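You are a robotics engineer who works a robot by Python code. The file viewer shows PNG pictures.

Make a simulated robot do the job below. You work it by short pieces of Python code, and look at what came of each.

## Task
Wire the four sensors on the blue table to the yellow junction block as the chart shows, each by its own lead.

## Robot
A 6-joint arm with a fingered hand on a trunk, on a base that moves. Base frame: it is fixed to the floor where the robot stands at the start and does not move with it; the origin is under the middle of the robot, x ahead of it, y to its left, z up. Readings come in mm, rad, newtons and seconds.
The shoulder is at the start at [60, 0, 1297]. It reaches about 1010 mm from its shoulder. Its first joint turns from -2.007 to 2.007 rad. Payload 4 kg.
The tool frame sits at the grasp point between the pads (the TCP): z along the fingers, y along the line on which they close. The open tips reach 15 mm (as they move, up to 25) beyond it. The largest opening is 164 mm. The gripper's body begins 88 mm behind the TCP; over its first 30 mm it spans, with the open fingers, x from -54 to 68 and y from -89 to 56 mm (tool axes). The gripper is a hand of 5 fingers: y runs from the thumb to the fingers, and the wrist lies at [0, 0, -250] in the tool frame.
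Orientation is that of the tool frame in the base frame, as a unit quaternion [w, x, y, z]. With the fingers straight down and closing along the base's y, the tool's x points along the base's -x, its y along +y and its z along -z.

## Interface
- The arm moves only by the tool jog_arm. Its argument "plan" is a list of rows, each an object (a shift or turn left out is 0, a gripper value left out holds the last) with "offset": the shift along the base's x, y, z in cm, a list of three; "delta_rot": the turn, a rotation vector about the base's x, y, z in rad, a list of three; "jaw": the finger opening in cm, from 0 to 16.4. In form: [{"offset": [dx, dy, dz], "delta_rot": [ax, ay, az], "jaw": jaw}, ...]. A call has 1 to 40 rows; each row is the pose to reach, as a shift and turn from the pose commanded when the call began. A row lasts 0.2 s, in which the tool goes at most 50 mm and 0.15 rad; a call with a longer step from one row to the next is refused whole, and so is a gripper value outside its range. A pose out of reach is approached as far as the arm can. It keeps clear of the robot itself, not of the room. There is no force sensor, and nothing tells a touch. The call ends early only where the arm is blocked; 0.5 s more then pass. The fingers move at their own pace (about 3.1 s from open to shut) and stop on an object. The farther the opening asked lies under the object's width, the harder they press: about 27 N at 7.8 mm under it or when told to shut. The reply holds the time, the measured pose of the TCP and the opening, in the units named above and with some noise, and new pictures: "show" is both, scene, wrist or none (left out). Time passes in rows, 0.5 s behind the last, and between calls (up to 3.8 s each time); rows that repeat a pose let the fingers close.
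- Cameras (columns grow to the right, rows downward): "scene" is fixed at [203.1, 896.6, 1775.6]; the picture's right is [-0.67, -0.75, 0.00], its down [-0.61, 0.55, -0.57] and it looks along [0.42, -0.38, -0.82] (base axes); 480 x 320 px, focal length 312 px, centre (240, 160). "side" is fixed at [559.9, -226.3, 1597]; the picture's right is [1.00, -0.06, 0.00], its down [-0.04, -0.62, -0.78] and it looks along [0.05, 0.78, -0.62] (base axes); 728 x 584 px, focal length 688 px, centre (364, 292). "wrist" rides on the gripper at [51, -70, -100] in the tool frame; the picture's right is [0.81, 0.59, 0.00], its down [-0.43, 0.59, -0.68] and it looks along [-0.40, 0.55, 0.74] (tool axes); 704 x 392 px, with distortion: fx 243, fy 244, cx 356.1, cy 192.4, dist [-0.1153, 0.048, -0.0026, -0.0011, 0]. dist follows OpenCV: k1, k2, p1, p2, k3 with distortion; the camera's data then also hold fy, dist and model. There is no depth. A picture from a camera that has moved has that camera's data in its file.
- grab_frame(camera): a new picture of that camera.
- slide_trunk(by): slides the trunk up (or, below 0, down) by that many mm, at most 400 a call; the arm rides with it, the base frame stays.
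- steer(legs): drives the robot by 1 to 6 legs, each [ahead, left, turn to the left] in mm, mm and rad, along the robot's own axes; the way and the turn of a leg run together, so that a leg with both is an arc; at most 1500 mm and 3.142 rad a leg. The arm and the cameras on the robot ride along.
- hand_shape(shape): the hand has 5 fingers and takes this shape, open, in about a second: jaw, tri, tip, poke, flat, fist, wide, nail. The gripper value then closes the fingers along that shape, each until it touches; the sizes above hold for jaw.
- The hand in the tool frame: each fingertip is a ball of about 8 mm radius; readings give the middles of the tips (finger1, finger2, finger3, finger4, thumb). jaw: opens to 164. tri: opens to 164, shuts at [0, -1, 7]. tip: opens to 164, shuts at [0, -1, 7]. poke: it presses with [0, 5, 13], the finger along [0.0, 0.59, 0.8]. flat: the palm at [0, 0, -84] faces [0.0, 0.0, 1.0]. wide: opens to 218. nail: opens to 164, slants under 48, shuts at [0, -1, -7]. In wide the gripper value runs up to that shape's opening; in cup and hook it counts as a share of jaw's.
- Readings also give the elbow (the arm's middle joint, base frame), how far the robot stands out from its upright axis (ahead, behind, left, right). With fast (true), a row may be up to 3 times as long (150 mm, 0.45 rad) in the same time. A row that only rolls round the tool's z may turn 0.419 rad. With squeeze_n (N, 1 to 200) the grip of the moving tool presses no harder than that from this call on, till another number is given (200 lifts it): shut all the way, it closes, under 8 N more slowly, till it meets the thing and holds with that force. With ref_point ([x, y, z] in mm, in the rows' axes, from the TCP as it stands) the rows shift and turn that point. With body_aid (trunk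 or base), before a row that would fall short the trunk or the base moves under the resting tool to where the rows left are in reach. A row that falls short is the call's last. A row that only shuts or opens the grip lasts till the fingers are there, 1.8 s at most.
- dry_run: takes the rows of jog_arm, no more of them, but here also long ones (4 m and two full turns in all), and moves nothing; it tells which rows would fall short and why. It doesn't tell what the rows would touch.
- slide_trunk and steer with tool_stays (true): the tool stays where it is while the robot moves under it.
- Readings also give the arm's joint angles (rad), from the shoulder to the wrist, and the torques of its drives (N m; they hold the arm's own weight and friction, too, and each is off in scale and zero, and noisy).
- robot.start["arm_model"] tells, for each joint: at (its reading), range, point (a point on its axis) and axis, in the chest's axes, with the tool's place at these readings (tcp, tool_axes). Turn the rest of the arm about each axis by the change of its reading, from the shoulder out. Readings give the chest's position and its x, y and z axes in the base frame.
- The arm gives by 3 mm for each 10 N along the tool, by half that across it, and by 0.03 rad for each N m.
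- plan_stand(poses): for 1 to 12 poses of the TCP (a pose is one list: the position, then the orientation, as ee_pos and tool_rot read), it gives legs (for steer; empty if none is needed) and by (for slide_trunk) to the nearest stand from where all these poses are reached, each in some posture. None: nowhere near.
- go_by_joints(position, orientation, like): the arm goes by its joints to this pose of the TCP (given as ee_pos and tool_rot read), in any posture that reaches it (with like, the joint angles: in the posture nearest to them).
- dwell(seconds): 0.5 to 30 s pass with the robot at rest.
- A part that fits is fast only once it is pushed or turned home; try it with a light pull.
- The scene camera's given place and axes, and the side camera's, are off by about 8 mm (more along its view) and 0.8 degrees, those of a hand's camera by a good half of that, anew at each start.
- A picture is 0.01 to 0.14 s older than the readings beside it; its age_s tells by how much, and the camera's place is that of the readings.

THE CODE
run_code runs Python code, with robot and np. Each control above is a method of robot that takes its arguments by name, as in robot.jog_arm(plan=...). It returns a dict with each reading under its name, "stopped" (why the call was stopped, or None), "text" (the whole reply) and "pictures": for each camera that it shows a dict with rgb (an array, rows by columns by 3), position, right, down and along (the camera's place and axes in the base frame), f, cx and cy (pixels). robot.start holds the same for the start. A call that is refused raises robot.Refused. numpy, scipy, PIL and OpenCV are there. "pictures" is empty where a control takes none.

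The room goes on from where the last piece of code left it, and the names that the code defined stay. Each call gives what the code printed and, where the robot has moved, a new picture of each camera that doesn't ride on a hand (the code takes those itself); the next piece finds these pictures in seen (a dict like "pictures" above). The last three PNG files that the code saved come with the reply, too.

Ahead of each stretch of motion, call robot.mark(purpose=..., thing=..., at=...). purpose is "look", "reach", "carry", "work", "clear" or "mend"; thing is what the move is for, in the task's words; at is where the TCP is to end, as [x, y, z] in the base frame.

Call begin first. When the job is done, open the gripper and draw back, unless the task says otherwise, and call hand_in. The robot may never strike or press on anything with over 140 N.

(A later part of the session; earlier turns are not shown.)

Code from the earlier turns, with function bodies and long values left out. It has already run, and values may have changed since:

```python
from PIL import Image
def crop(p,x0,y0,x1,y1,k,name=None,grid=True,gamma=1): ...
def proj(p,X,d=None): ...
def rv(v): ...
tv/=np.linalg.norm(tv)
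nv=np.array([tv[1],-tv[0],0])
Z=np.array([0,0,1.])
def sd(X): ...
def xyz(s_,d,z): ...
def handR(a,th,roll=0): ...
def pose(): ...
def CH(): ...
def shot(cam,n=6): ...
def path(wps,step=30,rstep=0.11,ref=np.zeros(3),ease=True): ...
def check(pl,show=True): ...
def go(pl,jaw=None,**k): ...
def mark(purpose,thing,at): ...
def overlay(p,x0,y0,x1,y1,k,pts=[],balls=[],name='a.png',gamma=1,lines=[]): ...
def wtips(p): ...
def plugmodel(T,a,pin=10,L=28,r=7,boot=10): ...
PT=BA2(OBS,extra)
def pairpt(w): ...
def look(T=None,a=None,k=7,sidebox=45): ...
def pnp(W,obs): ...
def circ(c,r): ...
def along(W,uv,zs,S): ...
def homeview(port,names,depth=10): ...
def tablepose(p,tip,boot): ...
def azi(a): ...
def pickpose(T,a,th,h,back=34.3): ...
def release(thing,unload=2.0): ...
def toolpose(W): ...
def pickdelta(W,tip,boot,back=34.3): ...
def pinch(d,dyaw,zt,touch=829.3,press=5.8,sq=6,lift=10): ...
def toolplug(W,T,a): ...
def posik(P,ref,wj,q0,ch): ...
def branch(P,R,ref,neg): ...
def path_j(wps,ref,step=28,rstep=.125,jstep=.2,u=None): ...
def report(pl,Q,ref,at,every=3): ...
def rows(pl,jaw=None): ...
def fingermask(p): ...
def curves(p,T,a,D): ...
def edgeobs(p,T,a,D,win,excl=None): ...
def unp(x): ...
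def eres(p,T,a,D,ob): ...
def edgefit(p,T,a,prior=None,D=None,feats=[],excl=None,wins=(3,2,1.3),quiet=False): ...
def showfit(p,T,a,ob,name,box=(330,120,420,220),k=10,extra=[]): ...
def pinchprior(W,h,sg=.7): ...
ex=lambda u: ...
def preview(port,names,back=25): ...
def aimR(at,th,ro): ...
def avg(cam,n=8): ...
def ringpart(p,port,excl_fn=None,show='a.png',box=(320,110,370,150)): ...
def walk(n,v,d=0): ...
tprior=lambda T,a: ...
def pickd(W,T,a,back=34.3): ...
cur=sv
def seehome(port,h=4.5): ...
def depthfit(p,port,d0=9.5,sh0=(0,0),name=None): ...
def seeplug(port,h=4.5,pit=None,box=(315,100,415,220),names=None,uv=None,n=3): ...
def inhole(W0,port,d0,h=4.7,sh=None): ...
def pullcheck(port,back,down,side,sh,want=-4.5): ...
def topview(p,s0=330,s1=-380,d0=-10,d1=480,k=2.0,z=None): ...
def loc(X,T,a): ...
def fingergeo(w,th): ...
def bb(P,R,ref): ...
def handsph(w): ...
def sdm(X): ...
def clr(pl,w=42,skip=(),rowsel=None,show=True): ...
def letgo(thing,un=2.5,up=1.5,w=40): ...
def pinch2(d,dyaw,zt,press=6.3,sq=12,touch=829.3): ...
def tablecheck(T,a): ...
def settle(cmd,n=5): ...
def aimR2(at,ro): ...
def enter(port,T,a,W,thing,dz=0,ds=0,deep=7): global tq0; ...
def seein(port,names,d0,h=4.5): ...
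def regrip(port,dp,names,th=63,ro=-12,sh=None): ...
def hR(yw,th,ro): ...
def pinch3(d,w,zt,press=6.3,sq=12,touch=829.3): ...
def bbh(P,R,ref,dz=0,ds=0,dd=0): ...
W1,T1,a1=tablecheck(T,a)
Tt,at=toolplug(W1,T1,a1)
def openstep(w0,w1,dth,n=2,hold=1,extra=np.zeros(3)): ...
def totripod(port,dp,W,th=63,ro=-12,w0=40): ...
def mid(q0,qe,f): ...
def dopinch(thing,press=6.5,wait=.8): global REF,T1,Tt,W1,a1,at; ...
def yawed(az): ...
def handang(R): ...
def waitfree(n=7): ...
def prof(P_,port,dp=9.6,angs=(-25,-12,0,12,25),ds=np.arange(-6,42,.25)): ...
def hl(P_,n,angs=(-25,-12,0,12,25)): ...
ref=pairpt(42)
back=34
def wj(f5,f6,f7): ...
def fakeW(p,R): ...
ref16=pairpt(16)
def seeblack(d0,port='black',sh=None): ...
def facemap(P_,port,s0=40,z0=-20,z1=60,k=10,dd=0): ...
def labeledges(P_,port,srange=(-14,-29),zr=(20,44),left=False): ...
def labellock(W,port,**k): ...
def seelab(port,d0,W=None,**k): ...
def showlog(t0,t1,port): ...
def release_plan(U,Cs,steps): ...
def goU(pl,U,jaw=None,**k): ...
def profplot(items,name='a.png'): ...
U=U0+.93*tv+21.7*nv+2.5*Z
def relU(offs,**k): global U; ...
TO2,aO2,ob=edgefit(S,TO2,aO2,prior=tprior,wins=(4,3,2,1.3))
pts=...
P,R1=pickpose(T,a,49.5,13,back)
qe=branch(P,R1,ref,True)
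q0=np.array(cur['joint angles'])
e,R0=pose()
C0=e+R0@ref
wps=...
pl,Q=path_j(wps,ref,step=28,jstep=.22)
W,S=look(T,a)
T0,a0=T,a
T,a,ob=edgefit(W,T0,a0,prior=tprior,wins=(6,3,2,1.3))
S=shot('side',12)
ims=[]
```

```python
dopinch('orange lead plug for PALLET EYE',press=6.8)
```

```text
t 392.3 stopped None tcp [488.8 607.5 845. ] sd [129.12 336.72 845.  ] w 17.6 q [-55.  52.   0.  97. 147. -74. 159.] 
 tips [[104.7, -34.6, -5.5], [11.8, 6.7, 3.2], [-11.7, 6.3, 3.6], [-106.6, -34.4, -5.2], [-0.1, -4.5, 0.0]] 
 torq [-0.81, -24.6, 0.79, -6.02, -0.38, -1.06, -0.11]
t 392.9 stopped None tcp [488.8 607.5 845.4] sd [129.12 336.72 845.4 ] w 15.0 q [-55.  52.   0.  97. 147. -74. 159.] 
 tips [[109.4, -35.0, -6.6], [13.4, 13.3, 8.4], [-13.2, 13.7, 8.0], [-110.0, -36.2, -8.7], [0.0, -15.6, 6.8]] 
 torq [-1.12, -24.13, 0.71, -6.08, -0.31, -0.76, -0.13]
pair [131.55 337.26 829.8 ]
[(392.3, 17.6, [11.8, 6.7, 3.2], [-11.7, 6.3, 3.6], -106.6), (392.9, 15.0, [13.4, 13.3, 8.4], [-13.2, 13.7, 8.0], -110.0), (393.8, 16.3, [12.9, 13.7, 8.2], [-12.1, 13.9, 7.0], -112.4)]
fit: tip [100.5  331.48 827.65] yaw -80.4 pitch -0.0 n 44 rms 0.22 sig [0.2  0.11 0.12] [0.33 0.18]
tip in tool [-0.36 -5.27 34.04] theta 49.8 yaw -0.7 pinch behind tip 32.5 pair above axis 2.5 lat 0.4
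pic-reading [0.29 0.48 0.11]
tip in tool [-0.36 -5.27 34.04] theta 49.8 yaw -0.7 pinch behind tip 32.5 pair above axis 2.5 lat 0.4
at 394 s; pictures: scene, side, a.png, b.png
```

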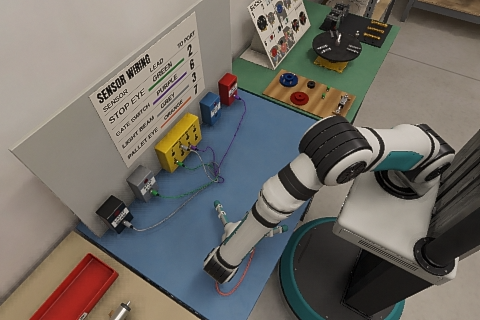

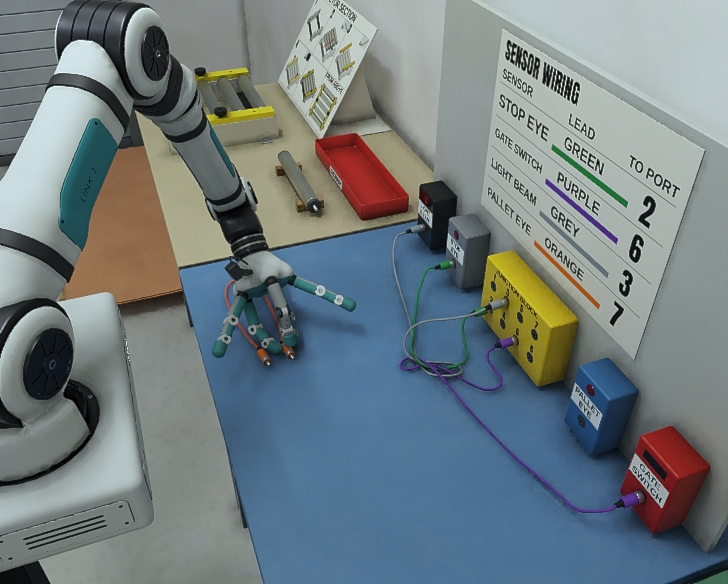

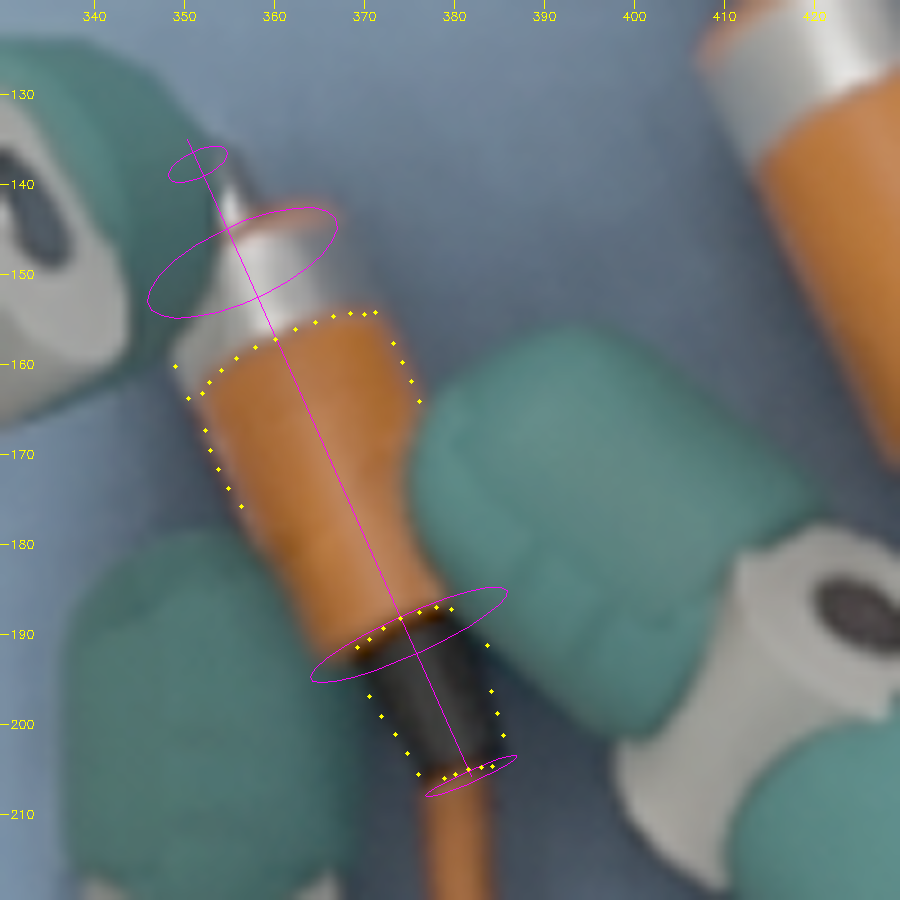

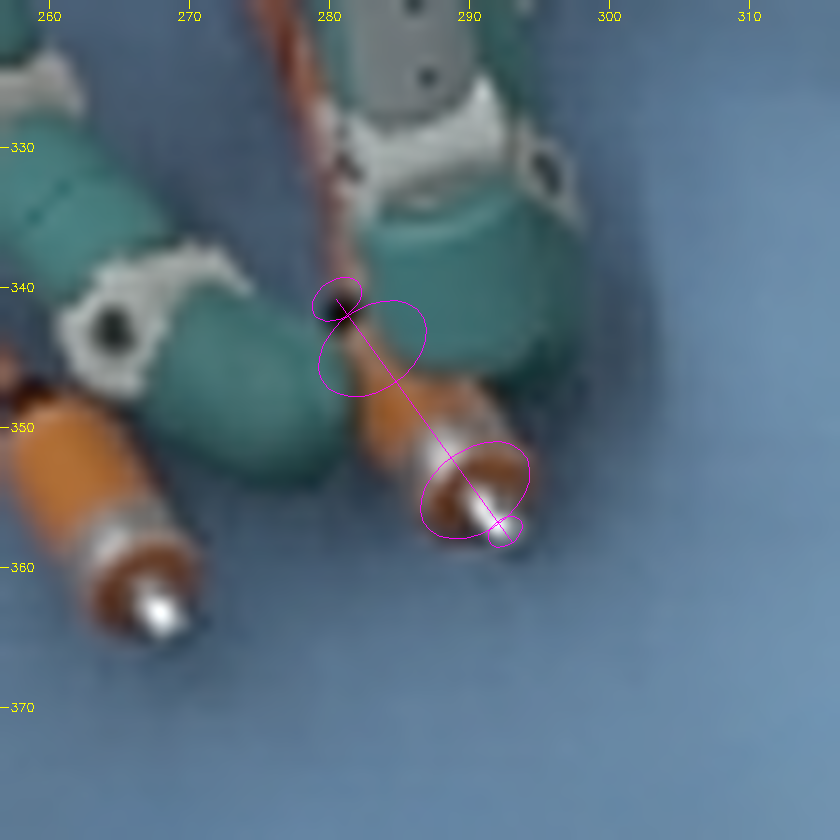

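```python
ro=-15;Tt=np.array([-.3,-5.6,33.8]);Rg=aimR2(at,ro);pg=PT['blue']-16.5*nv+1.5*Z-Rg@Tt;Pg=pg+Rg@ref16
qe=branch(Pg,Rg,ref16,True);q0=np.array(cur['joint angles']);print(np.degrees(qe).round(),sd(Pg))
e,R0=pose();C0=e+R0@ref16
pl=path([(C0+10*Z+3*a1,R0),(C0+30*Z+25*a1,hR(-77,49.8,0)),(xyz(0,275,875),hR(-60,49.8,-3)),(xyz(-135,165,875),hR(-35,49.8,-9)),(xyz(-190,95,871),hR(-8,49.8,-14)),(Pg-14*nv+.5*Z,Rg),(Pg,Rg)],step=30,rstep=.1,ref=ref16)
m,Q=check(pl);report(pl,np.array(Q),ref16,at,3);clr(pl,16)
clr([(PT['blue']+4*nv-Rg@Tt,Rg)],16)
Rh=rv(Rg[:,0]*np.radians(9.5))@Rg;clr([(PT['blue']+9.8*nv-Rg@Tt+Rg@ref16-Rh@ref16,Rh)],16)
```

```text
[  3.  40.   0. 119.  16. -31. 154.] [-198.23   47.91  867.63]
rows 23 margin deg 6.9 err 0.0 max dq 0.17 min|j6| 31.0 end q [  3.  40.   0. 119.  15. -31. 154.] wrist min d,z 235.0 1010.0
0 [132. 337. 835.] az -81.0 pitch -0.0 wrist [ 317.  365. 1010.] q [-56.  52.  97. 147. -74. 159.]
3 [100. 331. 864.] az -75.0 pitch 0.0 wrist [ 282.  377. 1039.] q [-54.  45. 106. 142. -71. 157.]
6 [ 23. 290. 874.] az -63.0 pitch 0.0 wrist [ 195.  367. 1049.] q [-47.  39. 118. 127. -61. 153.]
9 [-51. 238. 875.] az -51.0 pitch 0.0 wrist [ 105.  344. 1049.] q [-36.  35. 126. 106. -53. 150.]
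12 [-120.  181.  875.] az -38.0 pitch 0.0 wrist [  18.  312. 1048.] q [-22.  35. 128.  83. -46. 147.]
15 [-163.  137.  874.] az -23.0 pitch 0.0 wrist [ -56.  296. 1045.] q [-11.  35. 129.  56. -41. 149.]
18 [-191.   93.  871.] az -7.0 pitch -0.0 wrist [-124.  274. 1041.] q [ -1.  36. 127.  27. -36. 152.]
21 [-198.   51.  868.] az 0.0 pitch -0.0 wrist [-151.  239. 1037.] q [  3.  40. 120.  15. -32. 154.]
22 [-198.   48.  868.] az 0.0 pitch -0.0 wrist [-151.  235. 1037.] q [  3.  40. 119.  15. -31. 154.]
rows 23 margin 6.9
tips min d [30. 47. 48. 28. 29.] min z [884. 833. 834. 884. 856.]
clear: {'table': (4.8, 0, 'f3'), 'block': (20.9, 22, 'f4'), 'blue': (22.5, 22, 'th'), 'red': (23.8, 22, 'f1')}
clear: {'block': (0.4, 0, 'f4'), 'blue': (2.0, 0, 'th'), 'red': (3.4, 0, 'f1')}
clear: {'block': (2.9, 0, 'f4'), 'blue': (0.1, 0, 'th'), 'red': (6.4, 0, 'f1')}
at 394 s; pictures: none, as the robot has not moved
```

```python
mark('carry','orange lead plug to PALLET EYE',pl[-1][0])
go(pl)
W,S,T,a,T0,a0=seeplug('blue',h=3.3,names=['blue'],n=6)
Wpre=W
```

```text
t 398.9 stopped None tcp [862.8 382.7 880.1] sd [-194.94   44.5   880.1 ] w 15.8 q [  3.  40.   0. 120.  15. -31. 154.] 
 tips [[112.9, -36.6, -10.8], [10.7, 13.2, 8.0], [-10.5, 13.0, 6.8], [-113.2, -36.8, -11.2], [0.0, -15.6, 6.8]] 
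 torq [-0.9, -22.28, 0.78, -6.43, -0.21, -1.2, -0.03]
 miss [ 0.11 -0.3  -1.14] [0.04 0.09 0.04]
blue [342.15 112.7 ] 9.33 0.08 | 
relock [ 0.08  0.32  0.12  0.2  -0.08  0.08] 0.0012383762106651375
pred [ 1.13 16.22 -0.04] yaw 0.1 pitch -0.1
fit: tip [-198.44   14.38  862.9 ] yaw -0.5 pitch -0.0 n 42 rms 0.27 sig [0.13 0.17 0.5 ] [0.27 0.22]
[ 0.77 15.79  0.09]
tip in tool [ 0.02 -5.58 34.35] theta 49.9 yaw -0.1 pinch behind tip 32.6 pair above axis 3.1 lat 0.0
at 399 s; pictures: scene, side, a.png, b.png, c.png
```

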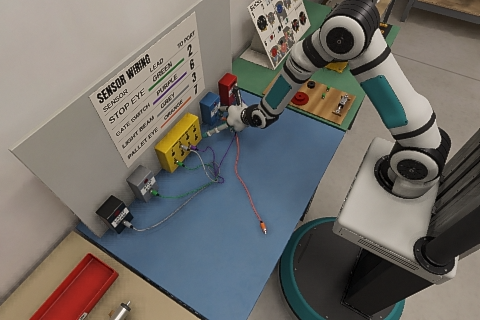

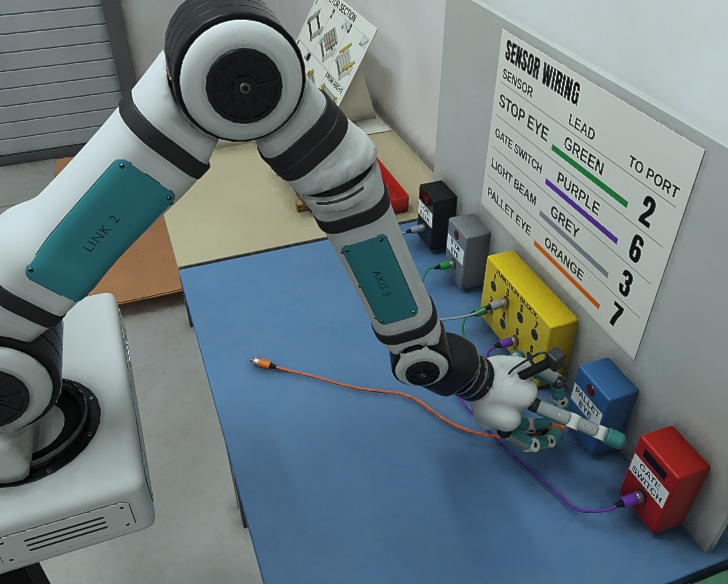

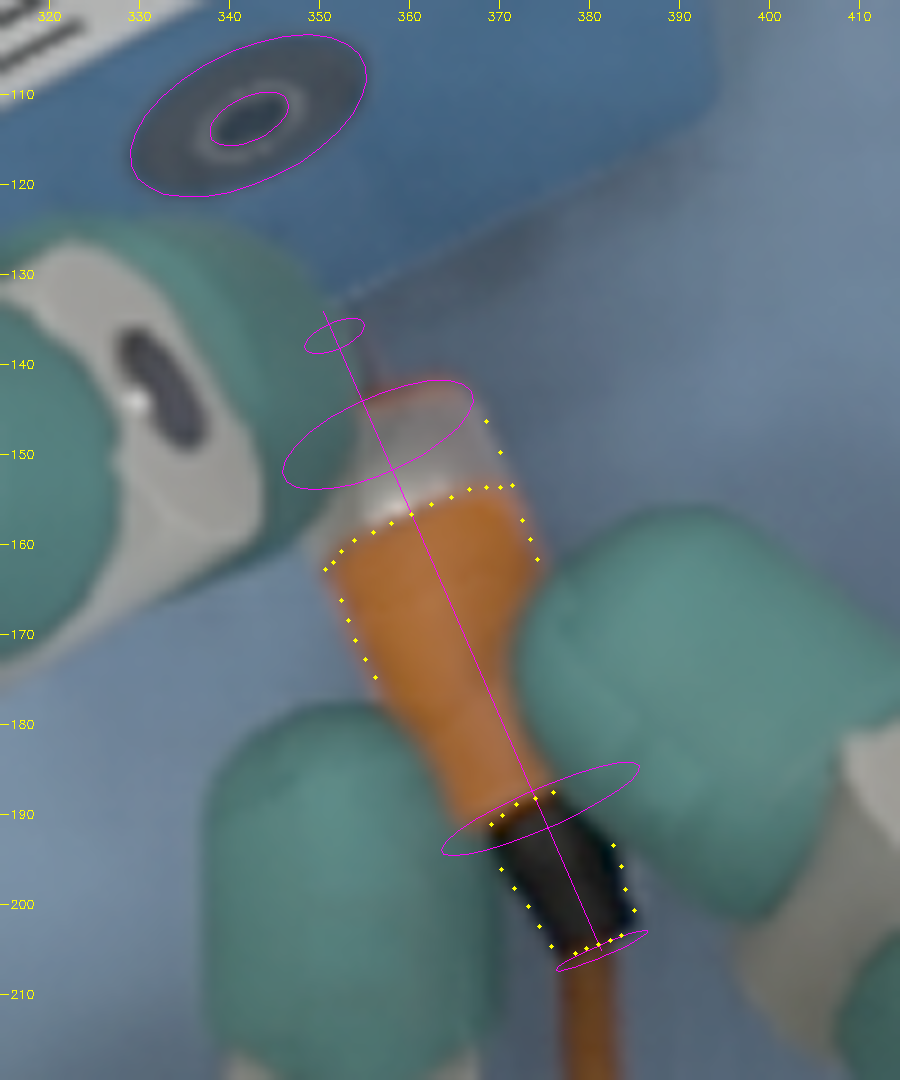

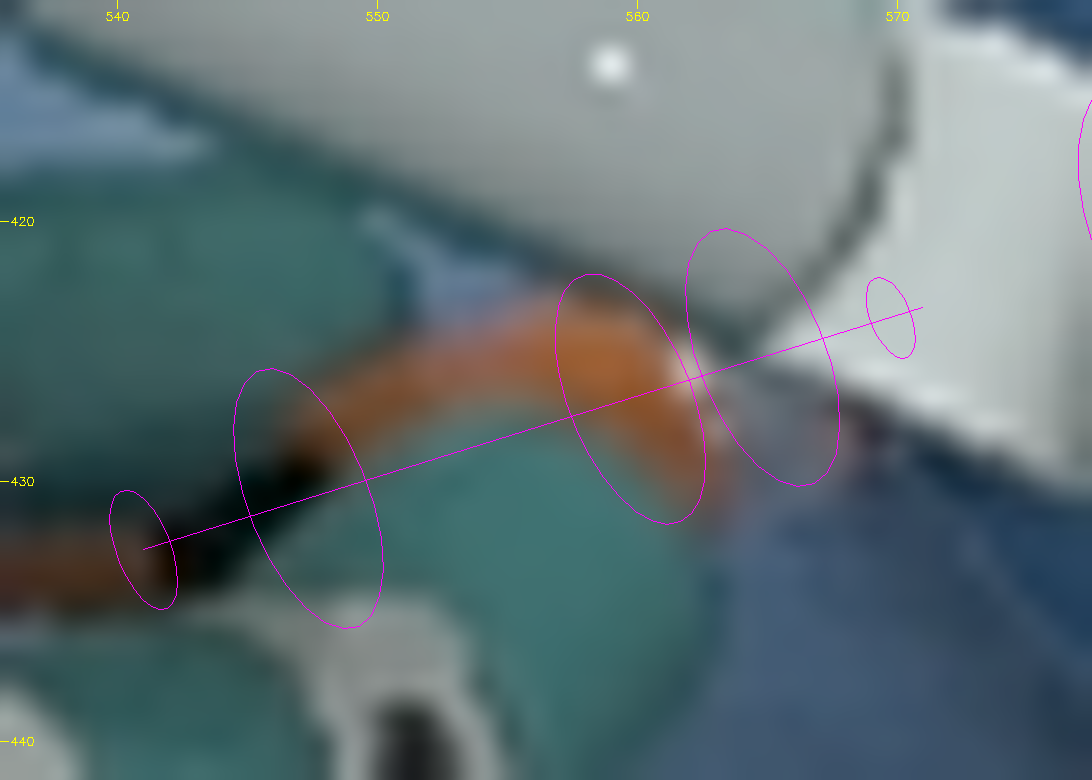

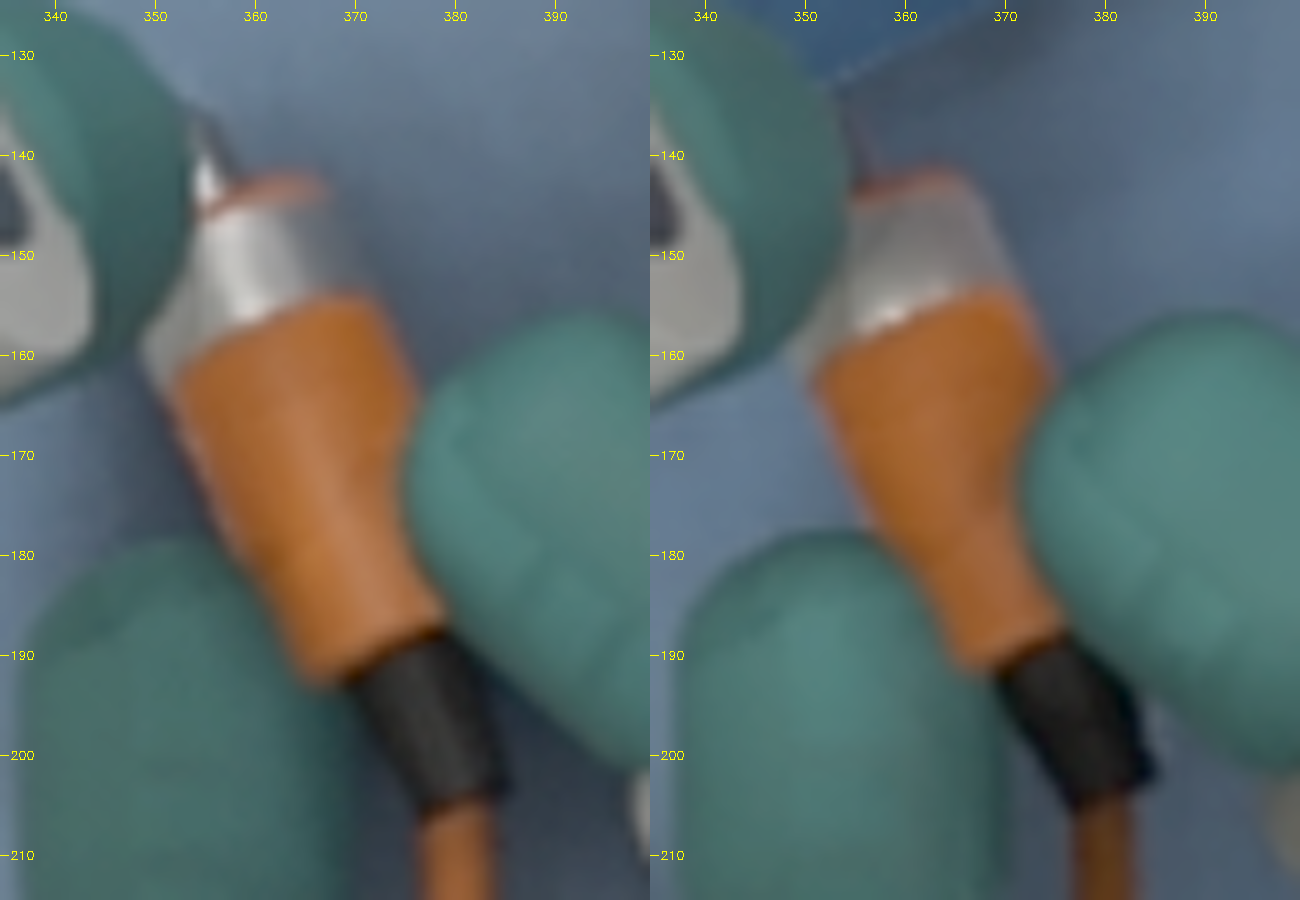

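```python
cc_=np.array(W['position']);v_=(T-cc_)/abs((T-cc_)[2]);T=T+.6*v_;print(sd(T)-sd(PT['blue']))
def enterU(port,T,a,W,thing,dz=.2,deep=6):
    global U
    U0=pose()[0].copy();o=sd(T)-sd(PT[port]);c=-o[0]*tv+(dz-o[2])*Z;w=np.cross(a,nv);r_=T-toolpose(W)[0]
    enter(port,T,a,W,thing,dz=dz,deep=deep);U=U0+c+(o[1]+deep)*nv+.9*Z+r_-rv(w)@r_;print('command-reading',(sd(U)-sd(pose()[0])).round(1))
enterU('blue',T,a,W,'orange lead plug into PALLET EYE',dz=.1,deep=6)
W,S,dp=seein('blue',None,4.)
print([ (sd(x)-sd(PT['blue'])).round(1) for x in wtips(W)])
```

```text
[ 0.83 15.53 -0.51]
t 400.5 stopped None tcp [880.8 387.9 881.1] sd [-195.22   25.77  881.1 ] w 15.9 q [  3.  41.   0. 116.  15. -28. 153.] 
 tips [[112.9, -36.6, -10.8], [11.1, 13.4, 6.7], [-11.1, 14.7, 7.2], [-113.2, -36.8, -11.2], [0.0, -15.6, 6.8]] 
 torq [-1.2, -23.74, 0.86, -10.27, -0.19, -1.81, -0.1]
force by hand: push 7.2 left -0.8 up -2.2
pair [ 0.1  31.05  3.61]
command-reading [-0.8 -2.7  0.5]
blue depth 3.13 shift [ 1.83 -0.65] n 12 15 rms 0.16
relock [-0.24  1.07  0.13  0.65  0.11  0.25] 0.0036783639736199802
pair by picture [ 0.58 30.63  4.87]
[array([-96.2,  11.6,  80.9]), array([-10.5,  30.8,   7.1]), array([10.7, 31.3,  0.1]), array([122.4,  11.7,  23.3]), array([ 5.9, 11.9, 25.5])]
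at 400 s; pictures: scene, side, a.png, b.png
```

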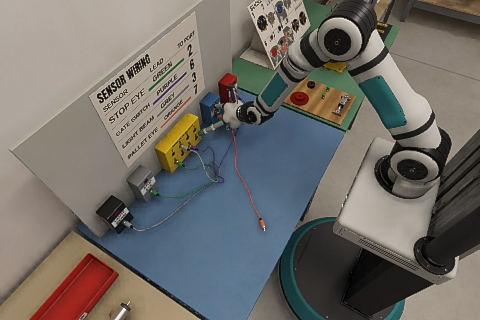

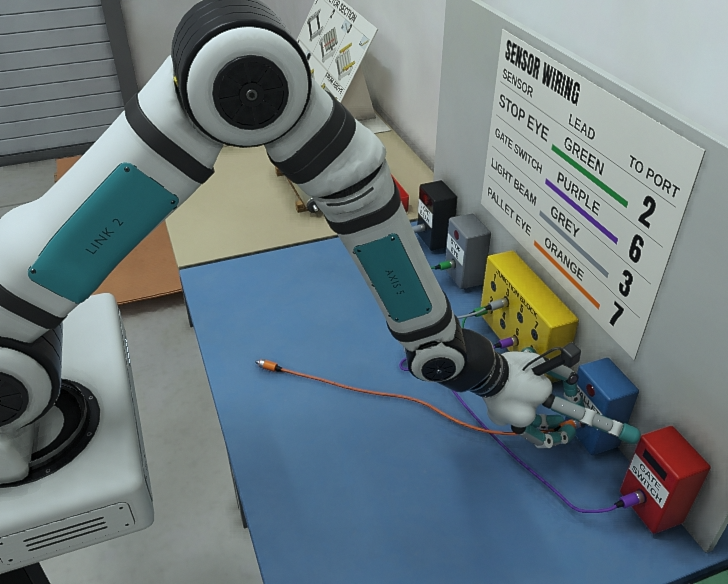

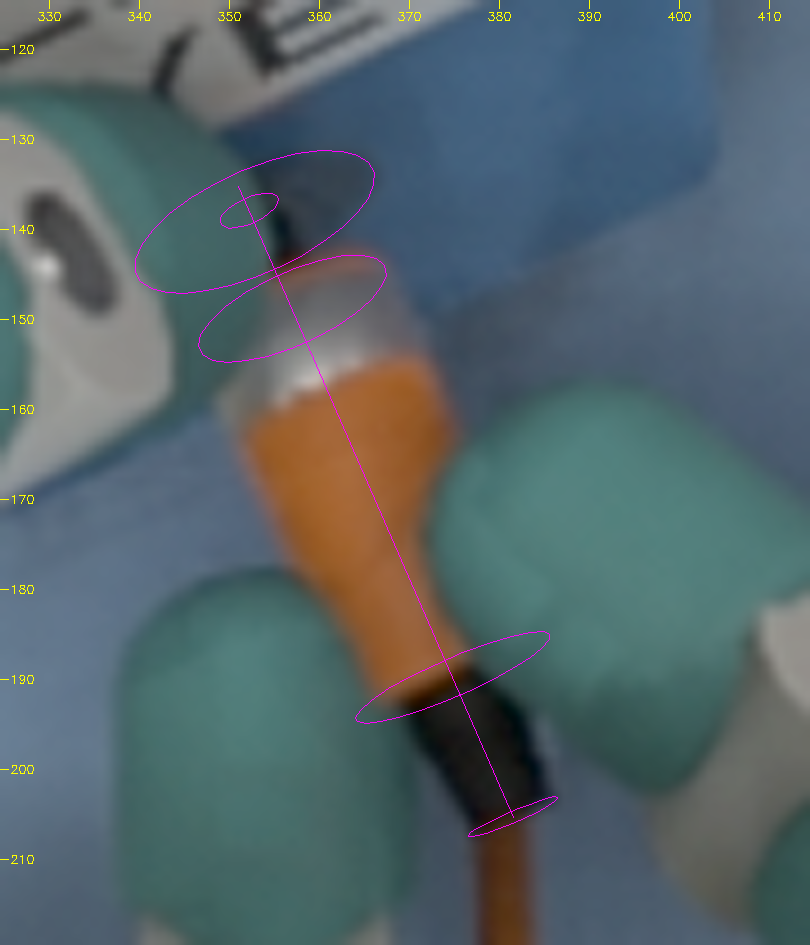

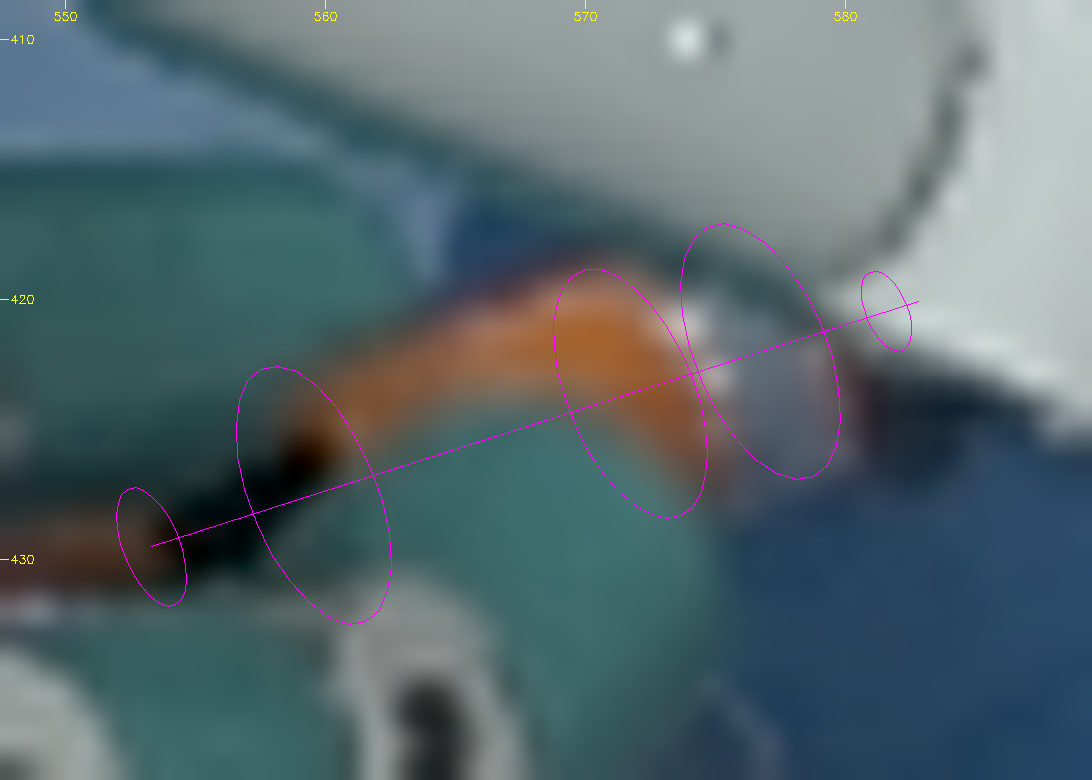

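```python
def pivotU(steps):
    """steps: (shift of the pair, tilt in degrees about the pinch line)"""
    global U
    R0=pose()[1];t=np.array(cur['fingertips']);r_=R0@np.array([0,13.7,7.1]);ws=[R0[:,0]*np.radians(th) for _,th in steps]
    offs=[d_+r_-rv(w)@r_ for (d_,_),w in zip(steps,ws)];return relU(offs,rot=ws)
q_before=np.array(cur['joint angles'])
pivotU([(-1*nv-.2*Z+.3*tv,4),(-1*nv-.4*Z+.6*tv,8.5),(1.5*nv-.3*Z+.6*tv,9),(4*nv+.6*tv,9)])
W,S,dp=seein('blue',None,5.)
print([ (sd(x)-sd(PT['blue'])).round(1) for x in wtips(W)])
```

```text
t 401.7 stopped None tcp [880.4 388.2 880.6] sd [-194.81   26.07  880.6 ] w 16.3 q [  4.  44.   0. 118.   6. -41. 161.] 
 tips [[112.9, -36.6, -10.8], [11.6, 14.9, 7.2], [-11.1, 14.9, 7.3], [-113.2, -36.8, -11.2], [0.0, -15.6, 6.8]] 
 torq [-2.26, -27.69, 0.76, -13.05, -0.53, -2.93, -0.1]
command-reading [-0.5 -4.6  1.3]
blue depth 2.91 shift [0.83 0.79] n 12 15 rms 0.1
relock [ 0.41  0.39  0.32  0.27 -0.32  0.04] 0.0016951444957271633
pair by picture [ 0.42 29.9   2.47]
[array([-95.6,  17.3,  81.8]), array([-11. ,  29.3,   4.8]), array([11. , 29.2, -1. ]), array([123.3,  17.2,  25.2]), array([ 6.8, 13.4, 27.1])]
at 402 s; pictures: scene, side, a.png, b.png
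```

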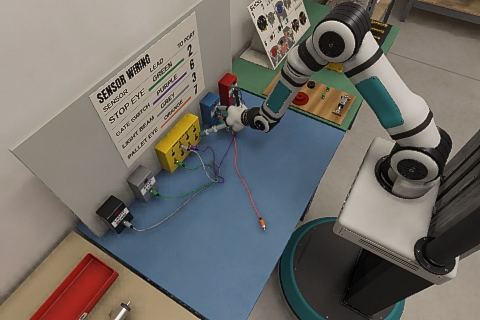

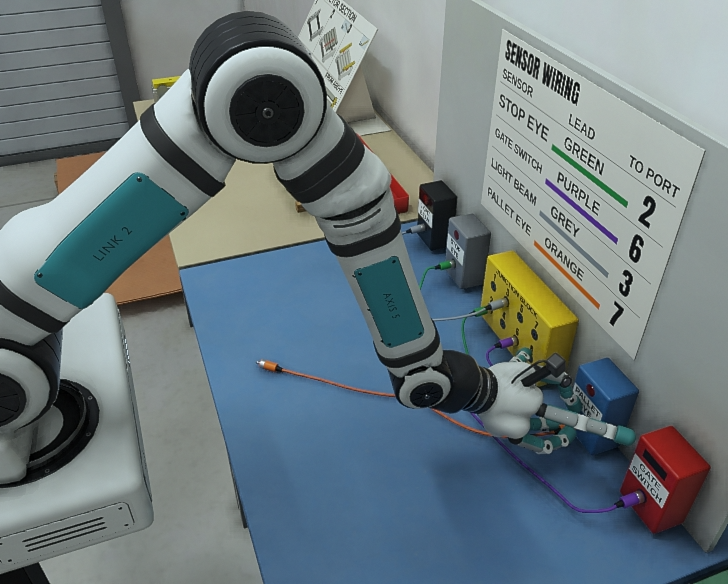

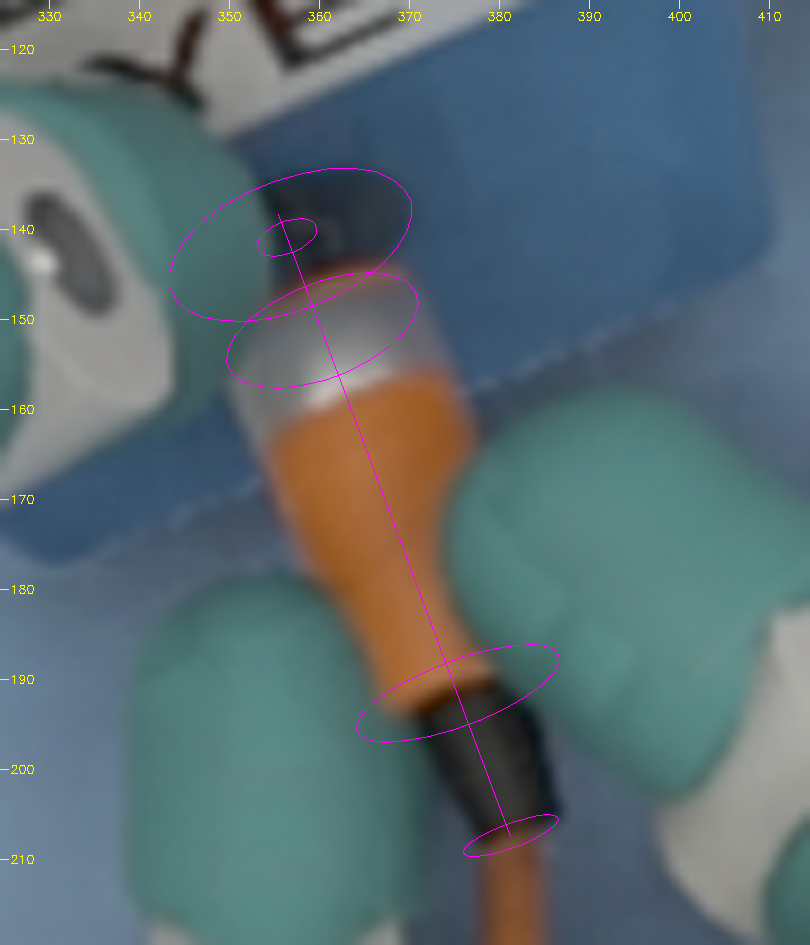

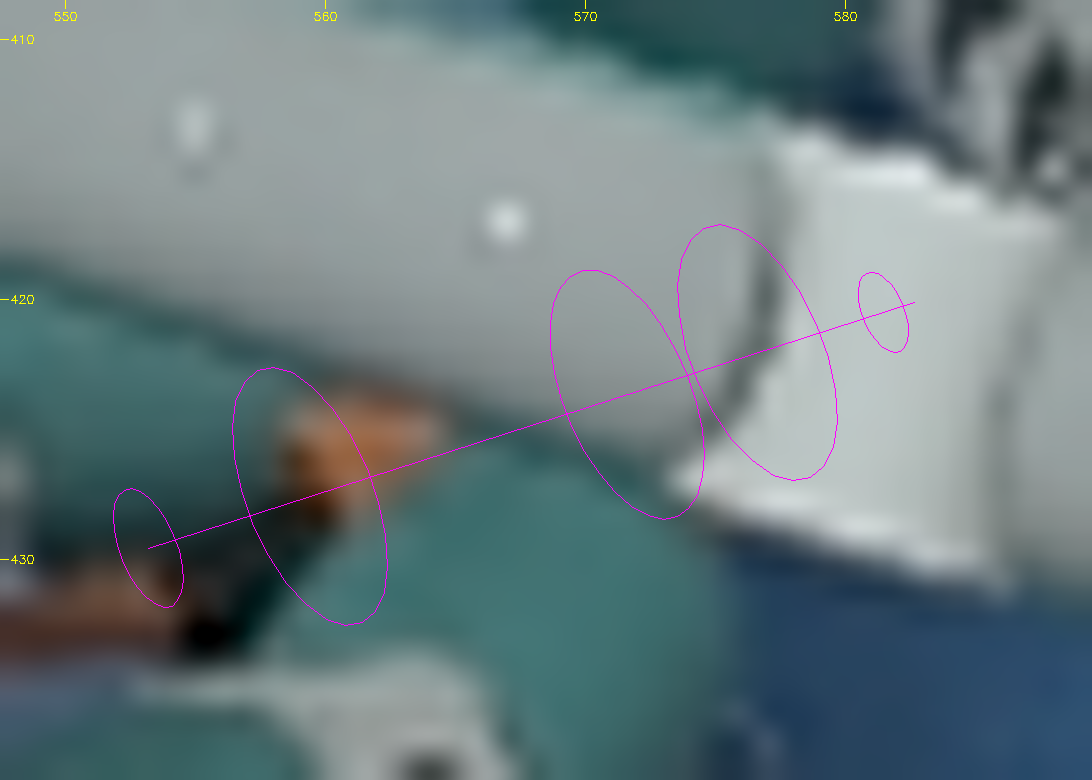

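```python
relU([1.5*Z-1*nv,2.8*Z-1*nv,3.1*Z+.5*nv])
W,S,dp=seein('blue',None,5.)
print([ (sd(x)-sd(PT['blue'])).round(1) for x in wtips(W)])
```

```text
t 402.8 stopped None tcp [881.5 387.9 882.5] sd [-195.42   25.1   882.5 ] w 16.2 q [  4.  43.   0. 118.   6. -41. 161.] 
 tips [[112.9, -36.6, -10.8], [11.6, 14.9, 7.2], [-11.0, 14.3, 6.9], [-113.2, -36.8, -11.2], [0.0, -15.6, 6.8]] 
 torq [-2.18, -27.75, 0.77, -13.56, -0.41, -3.2, -0.1]
command-reading [ 0.1 -4.2  2.5]
blue depth 4.25 shift [1.15 0.57] n 12 15 rms 0.12
relock [ 0.31  0.59  0.32  0.38 -0.26  0.11] 0.0023527682113808623
pair by picture [ 0.2  28.58  3.51]
[array([-96.3,  16.2,  83.5]), array([-11.6,  28.4,   6.7]), array([10.5, 28.3,  1.7]), array([122.7,  16.3,  27.2]), array([ 6.2, 12.4, 29. ])]
at 403 s; pictures: scene, side, a.png, b.png
```

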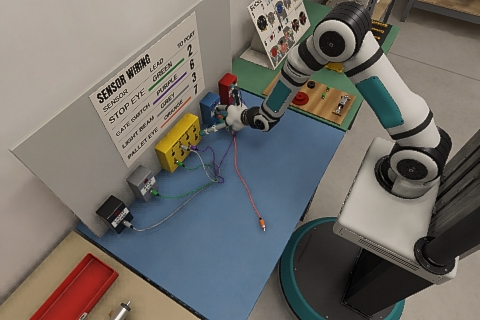

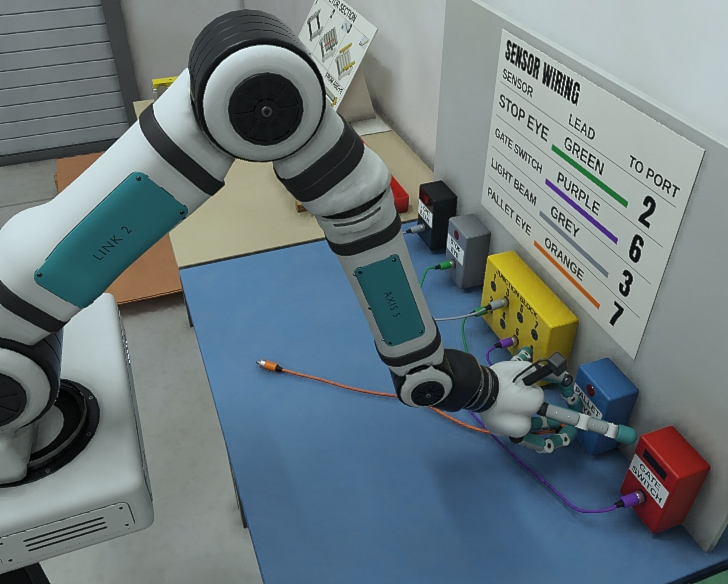

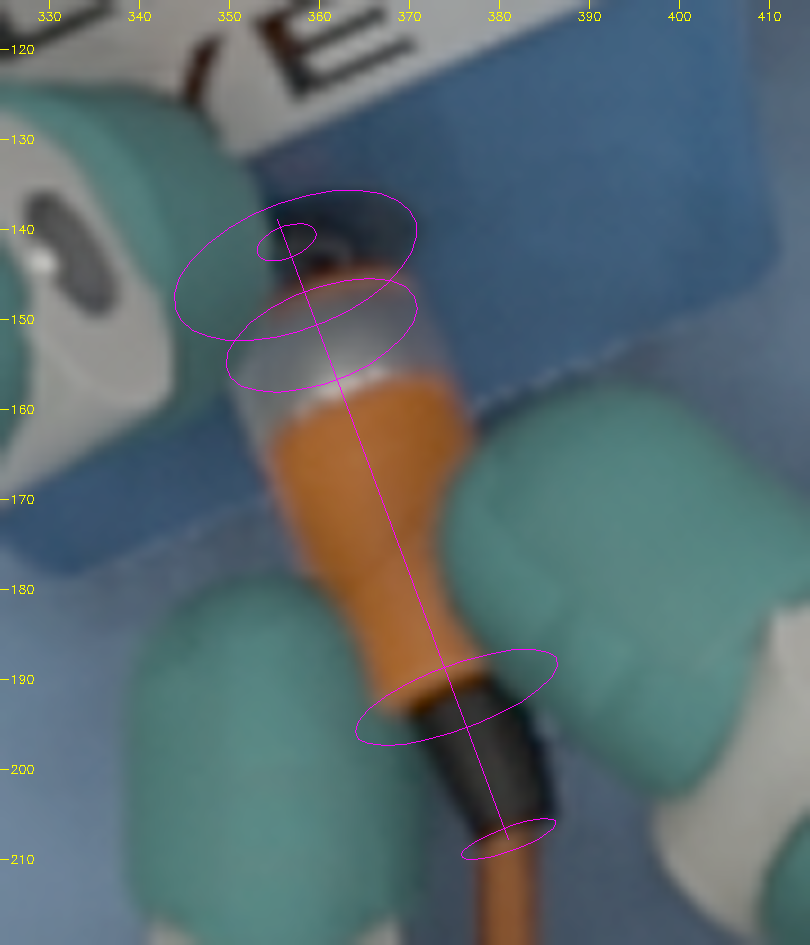

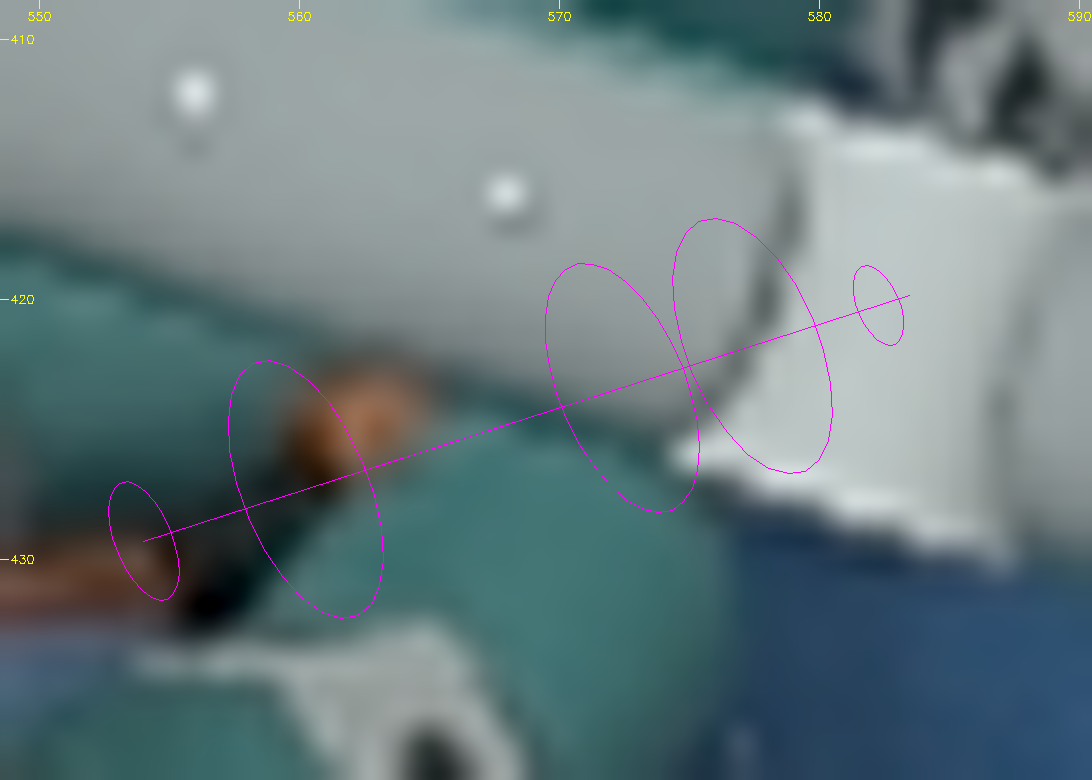

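```python
relU([1.2*Z+.5*nv,1.7*Z+2.5*nv,2*Z+4.5*nv])
W,S,dp=seein('blue',None,8.)
print([ (sd(x)-sd(PT['blue'])).round(1) for x in wtips(W)])
```

```text
t 403.9 stopped None tcp [884.7 388.9 883.6] sd [-195.4    21.75  883.6 ] w 16.1 q [  4.  43.   0. 118.   6. -40. 161.] 
 tips [[112.9, -36.6, -10.8], [11.4, 14.1, 7.3], [-11.0, 14.3, 6.9], [-113.2, -36.8, -11.2], [0.2, -15.6, 6.2]] 
 torq [-1.46, -29.4, 0.73, -14.09, -0.49, -3.54, -0.03]
command-reading [ 0.1 -5.3  3.4]
blue depth 9.56 shift [0.01 1.12] n 13 15 rms 0.1
relock [ 0.58 -0.09  0.25 -0.01 -0.4  -0.11] 0.002269818285014935
pair by picture [ 0.25 24.52  6.66]
[array([-96.1,  12.4,  84.9]), array([-11.2,  24.5,   8.4]), array([10.5, 25. ,  2.7]), array([122.7,  13.2,  28. ]), array([ 6.1,  9.6, 30.4])]
at 404 s; pictures: scene, side, a.png, b.png
```

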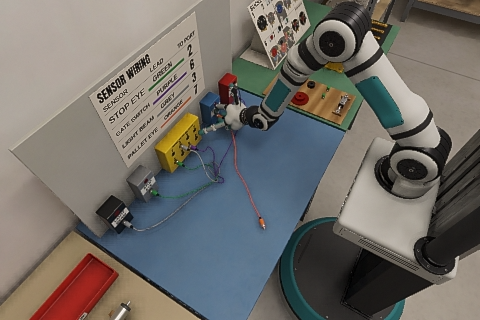

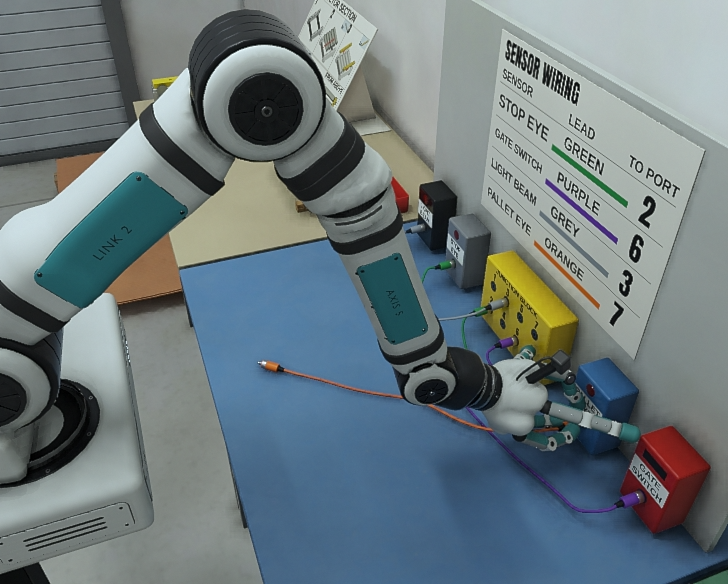

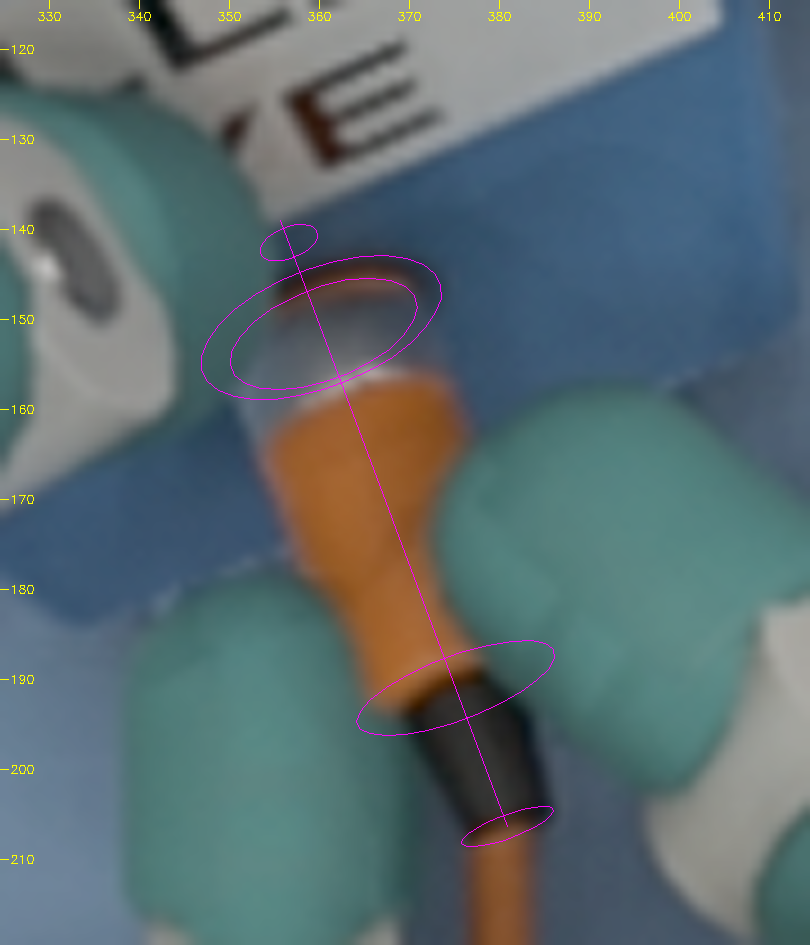

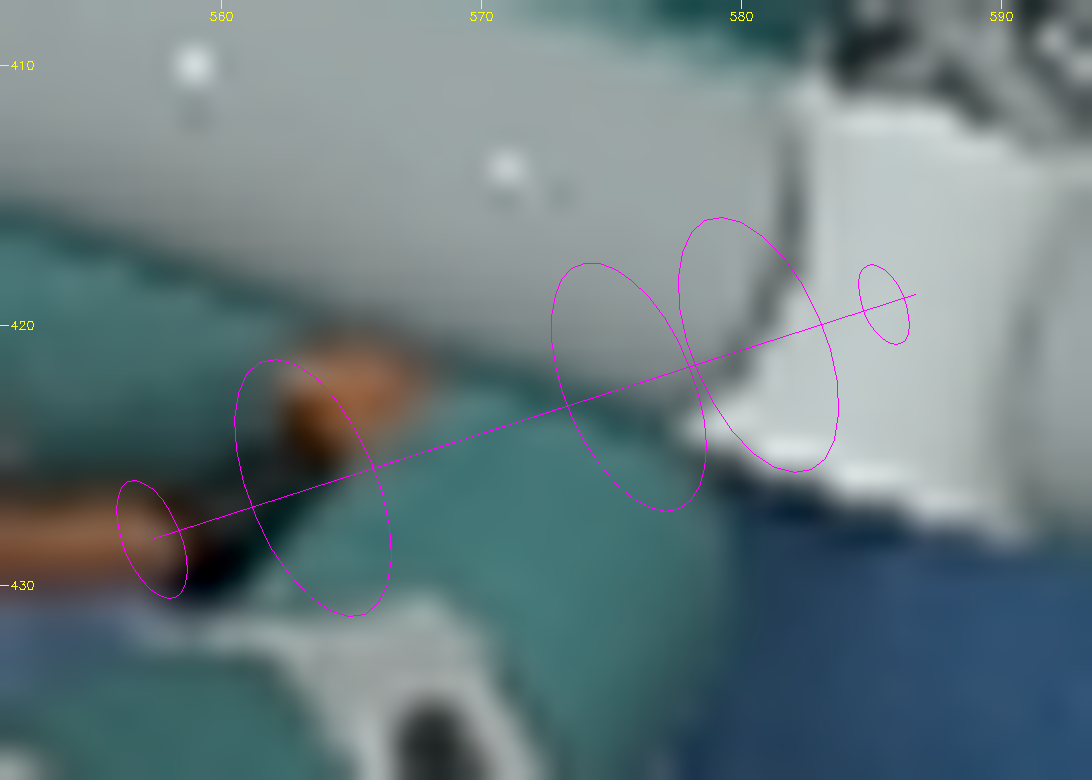

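```python
Wb1=W
relU([1.3*nv,2.5*nv])
W,S,dp=seein('blue',None,9.5);Wb2=W
print([ (sd(x)-sd(PT['blue'])).round(1) for x in wtips(W)])
Image.fromarray(np.hstack([crop(P_,340,130,400,215,10,gamma=.5) for P_ in (Wb1,Wb2)])).save('c.png')
```

```text
t 404.8 stopped None tcp [884.9 389.2 883.6] sd [-195.17   21.47  883.6 ] w 15.9 q [  4.  43.   0. 118.   7. -40. 160.] 
 tips [[112.9, -36.6, -10.8], [11.4, 14.1, 7.3], [-11.0, 14.3, 6.9], [-113.2, -36.8, -11.2], [0.2, -15.6, 6.2]] 
 torq [-2.25, -29.94, 0.77, -15.88, -0.62, -3.88, -0.11]
command-reading [-0.2 -7.6  3.4]
blue depth 9.68 shift [-0.13  1.18] n 13 15 rms 0.12
relock [ 0.61 -0.17  0.24 -0.06 -0.41 -0.13] 0.0023857432913985126
pair by picture [ 0.34 24.38  6.55]
[array([-95.9,  12.4,  84.9]), array([-11. ,  24.3,   8.4]), array([10.7, 24.7,  2.7]), array([122.9,  12.6,  28. ]), array([ 6.3,  9.3, 30.4])]
at 405 s; pictures: scene, side, a.png, b.png, c.png
```

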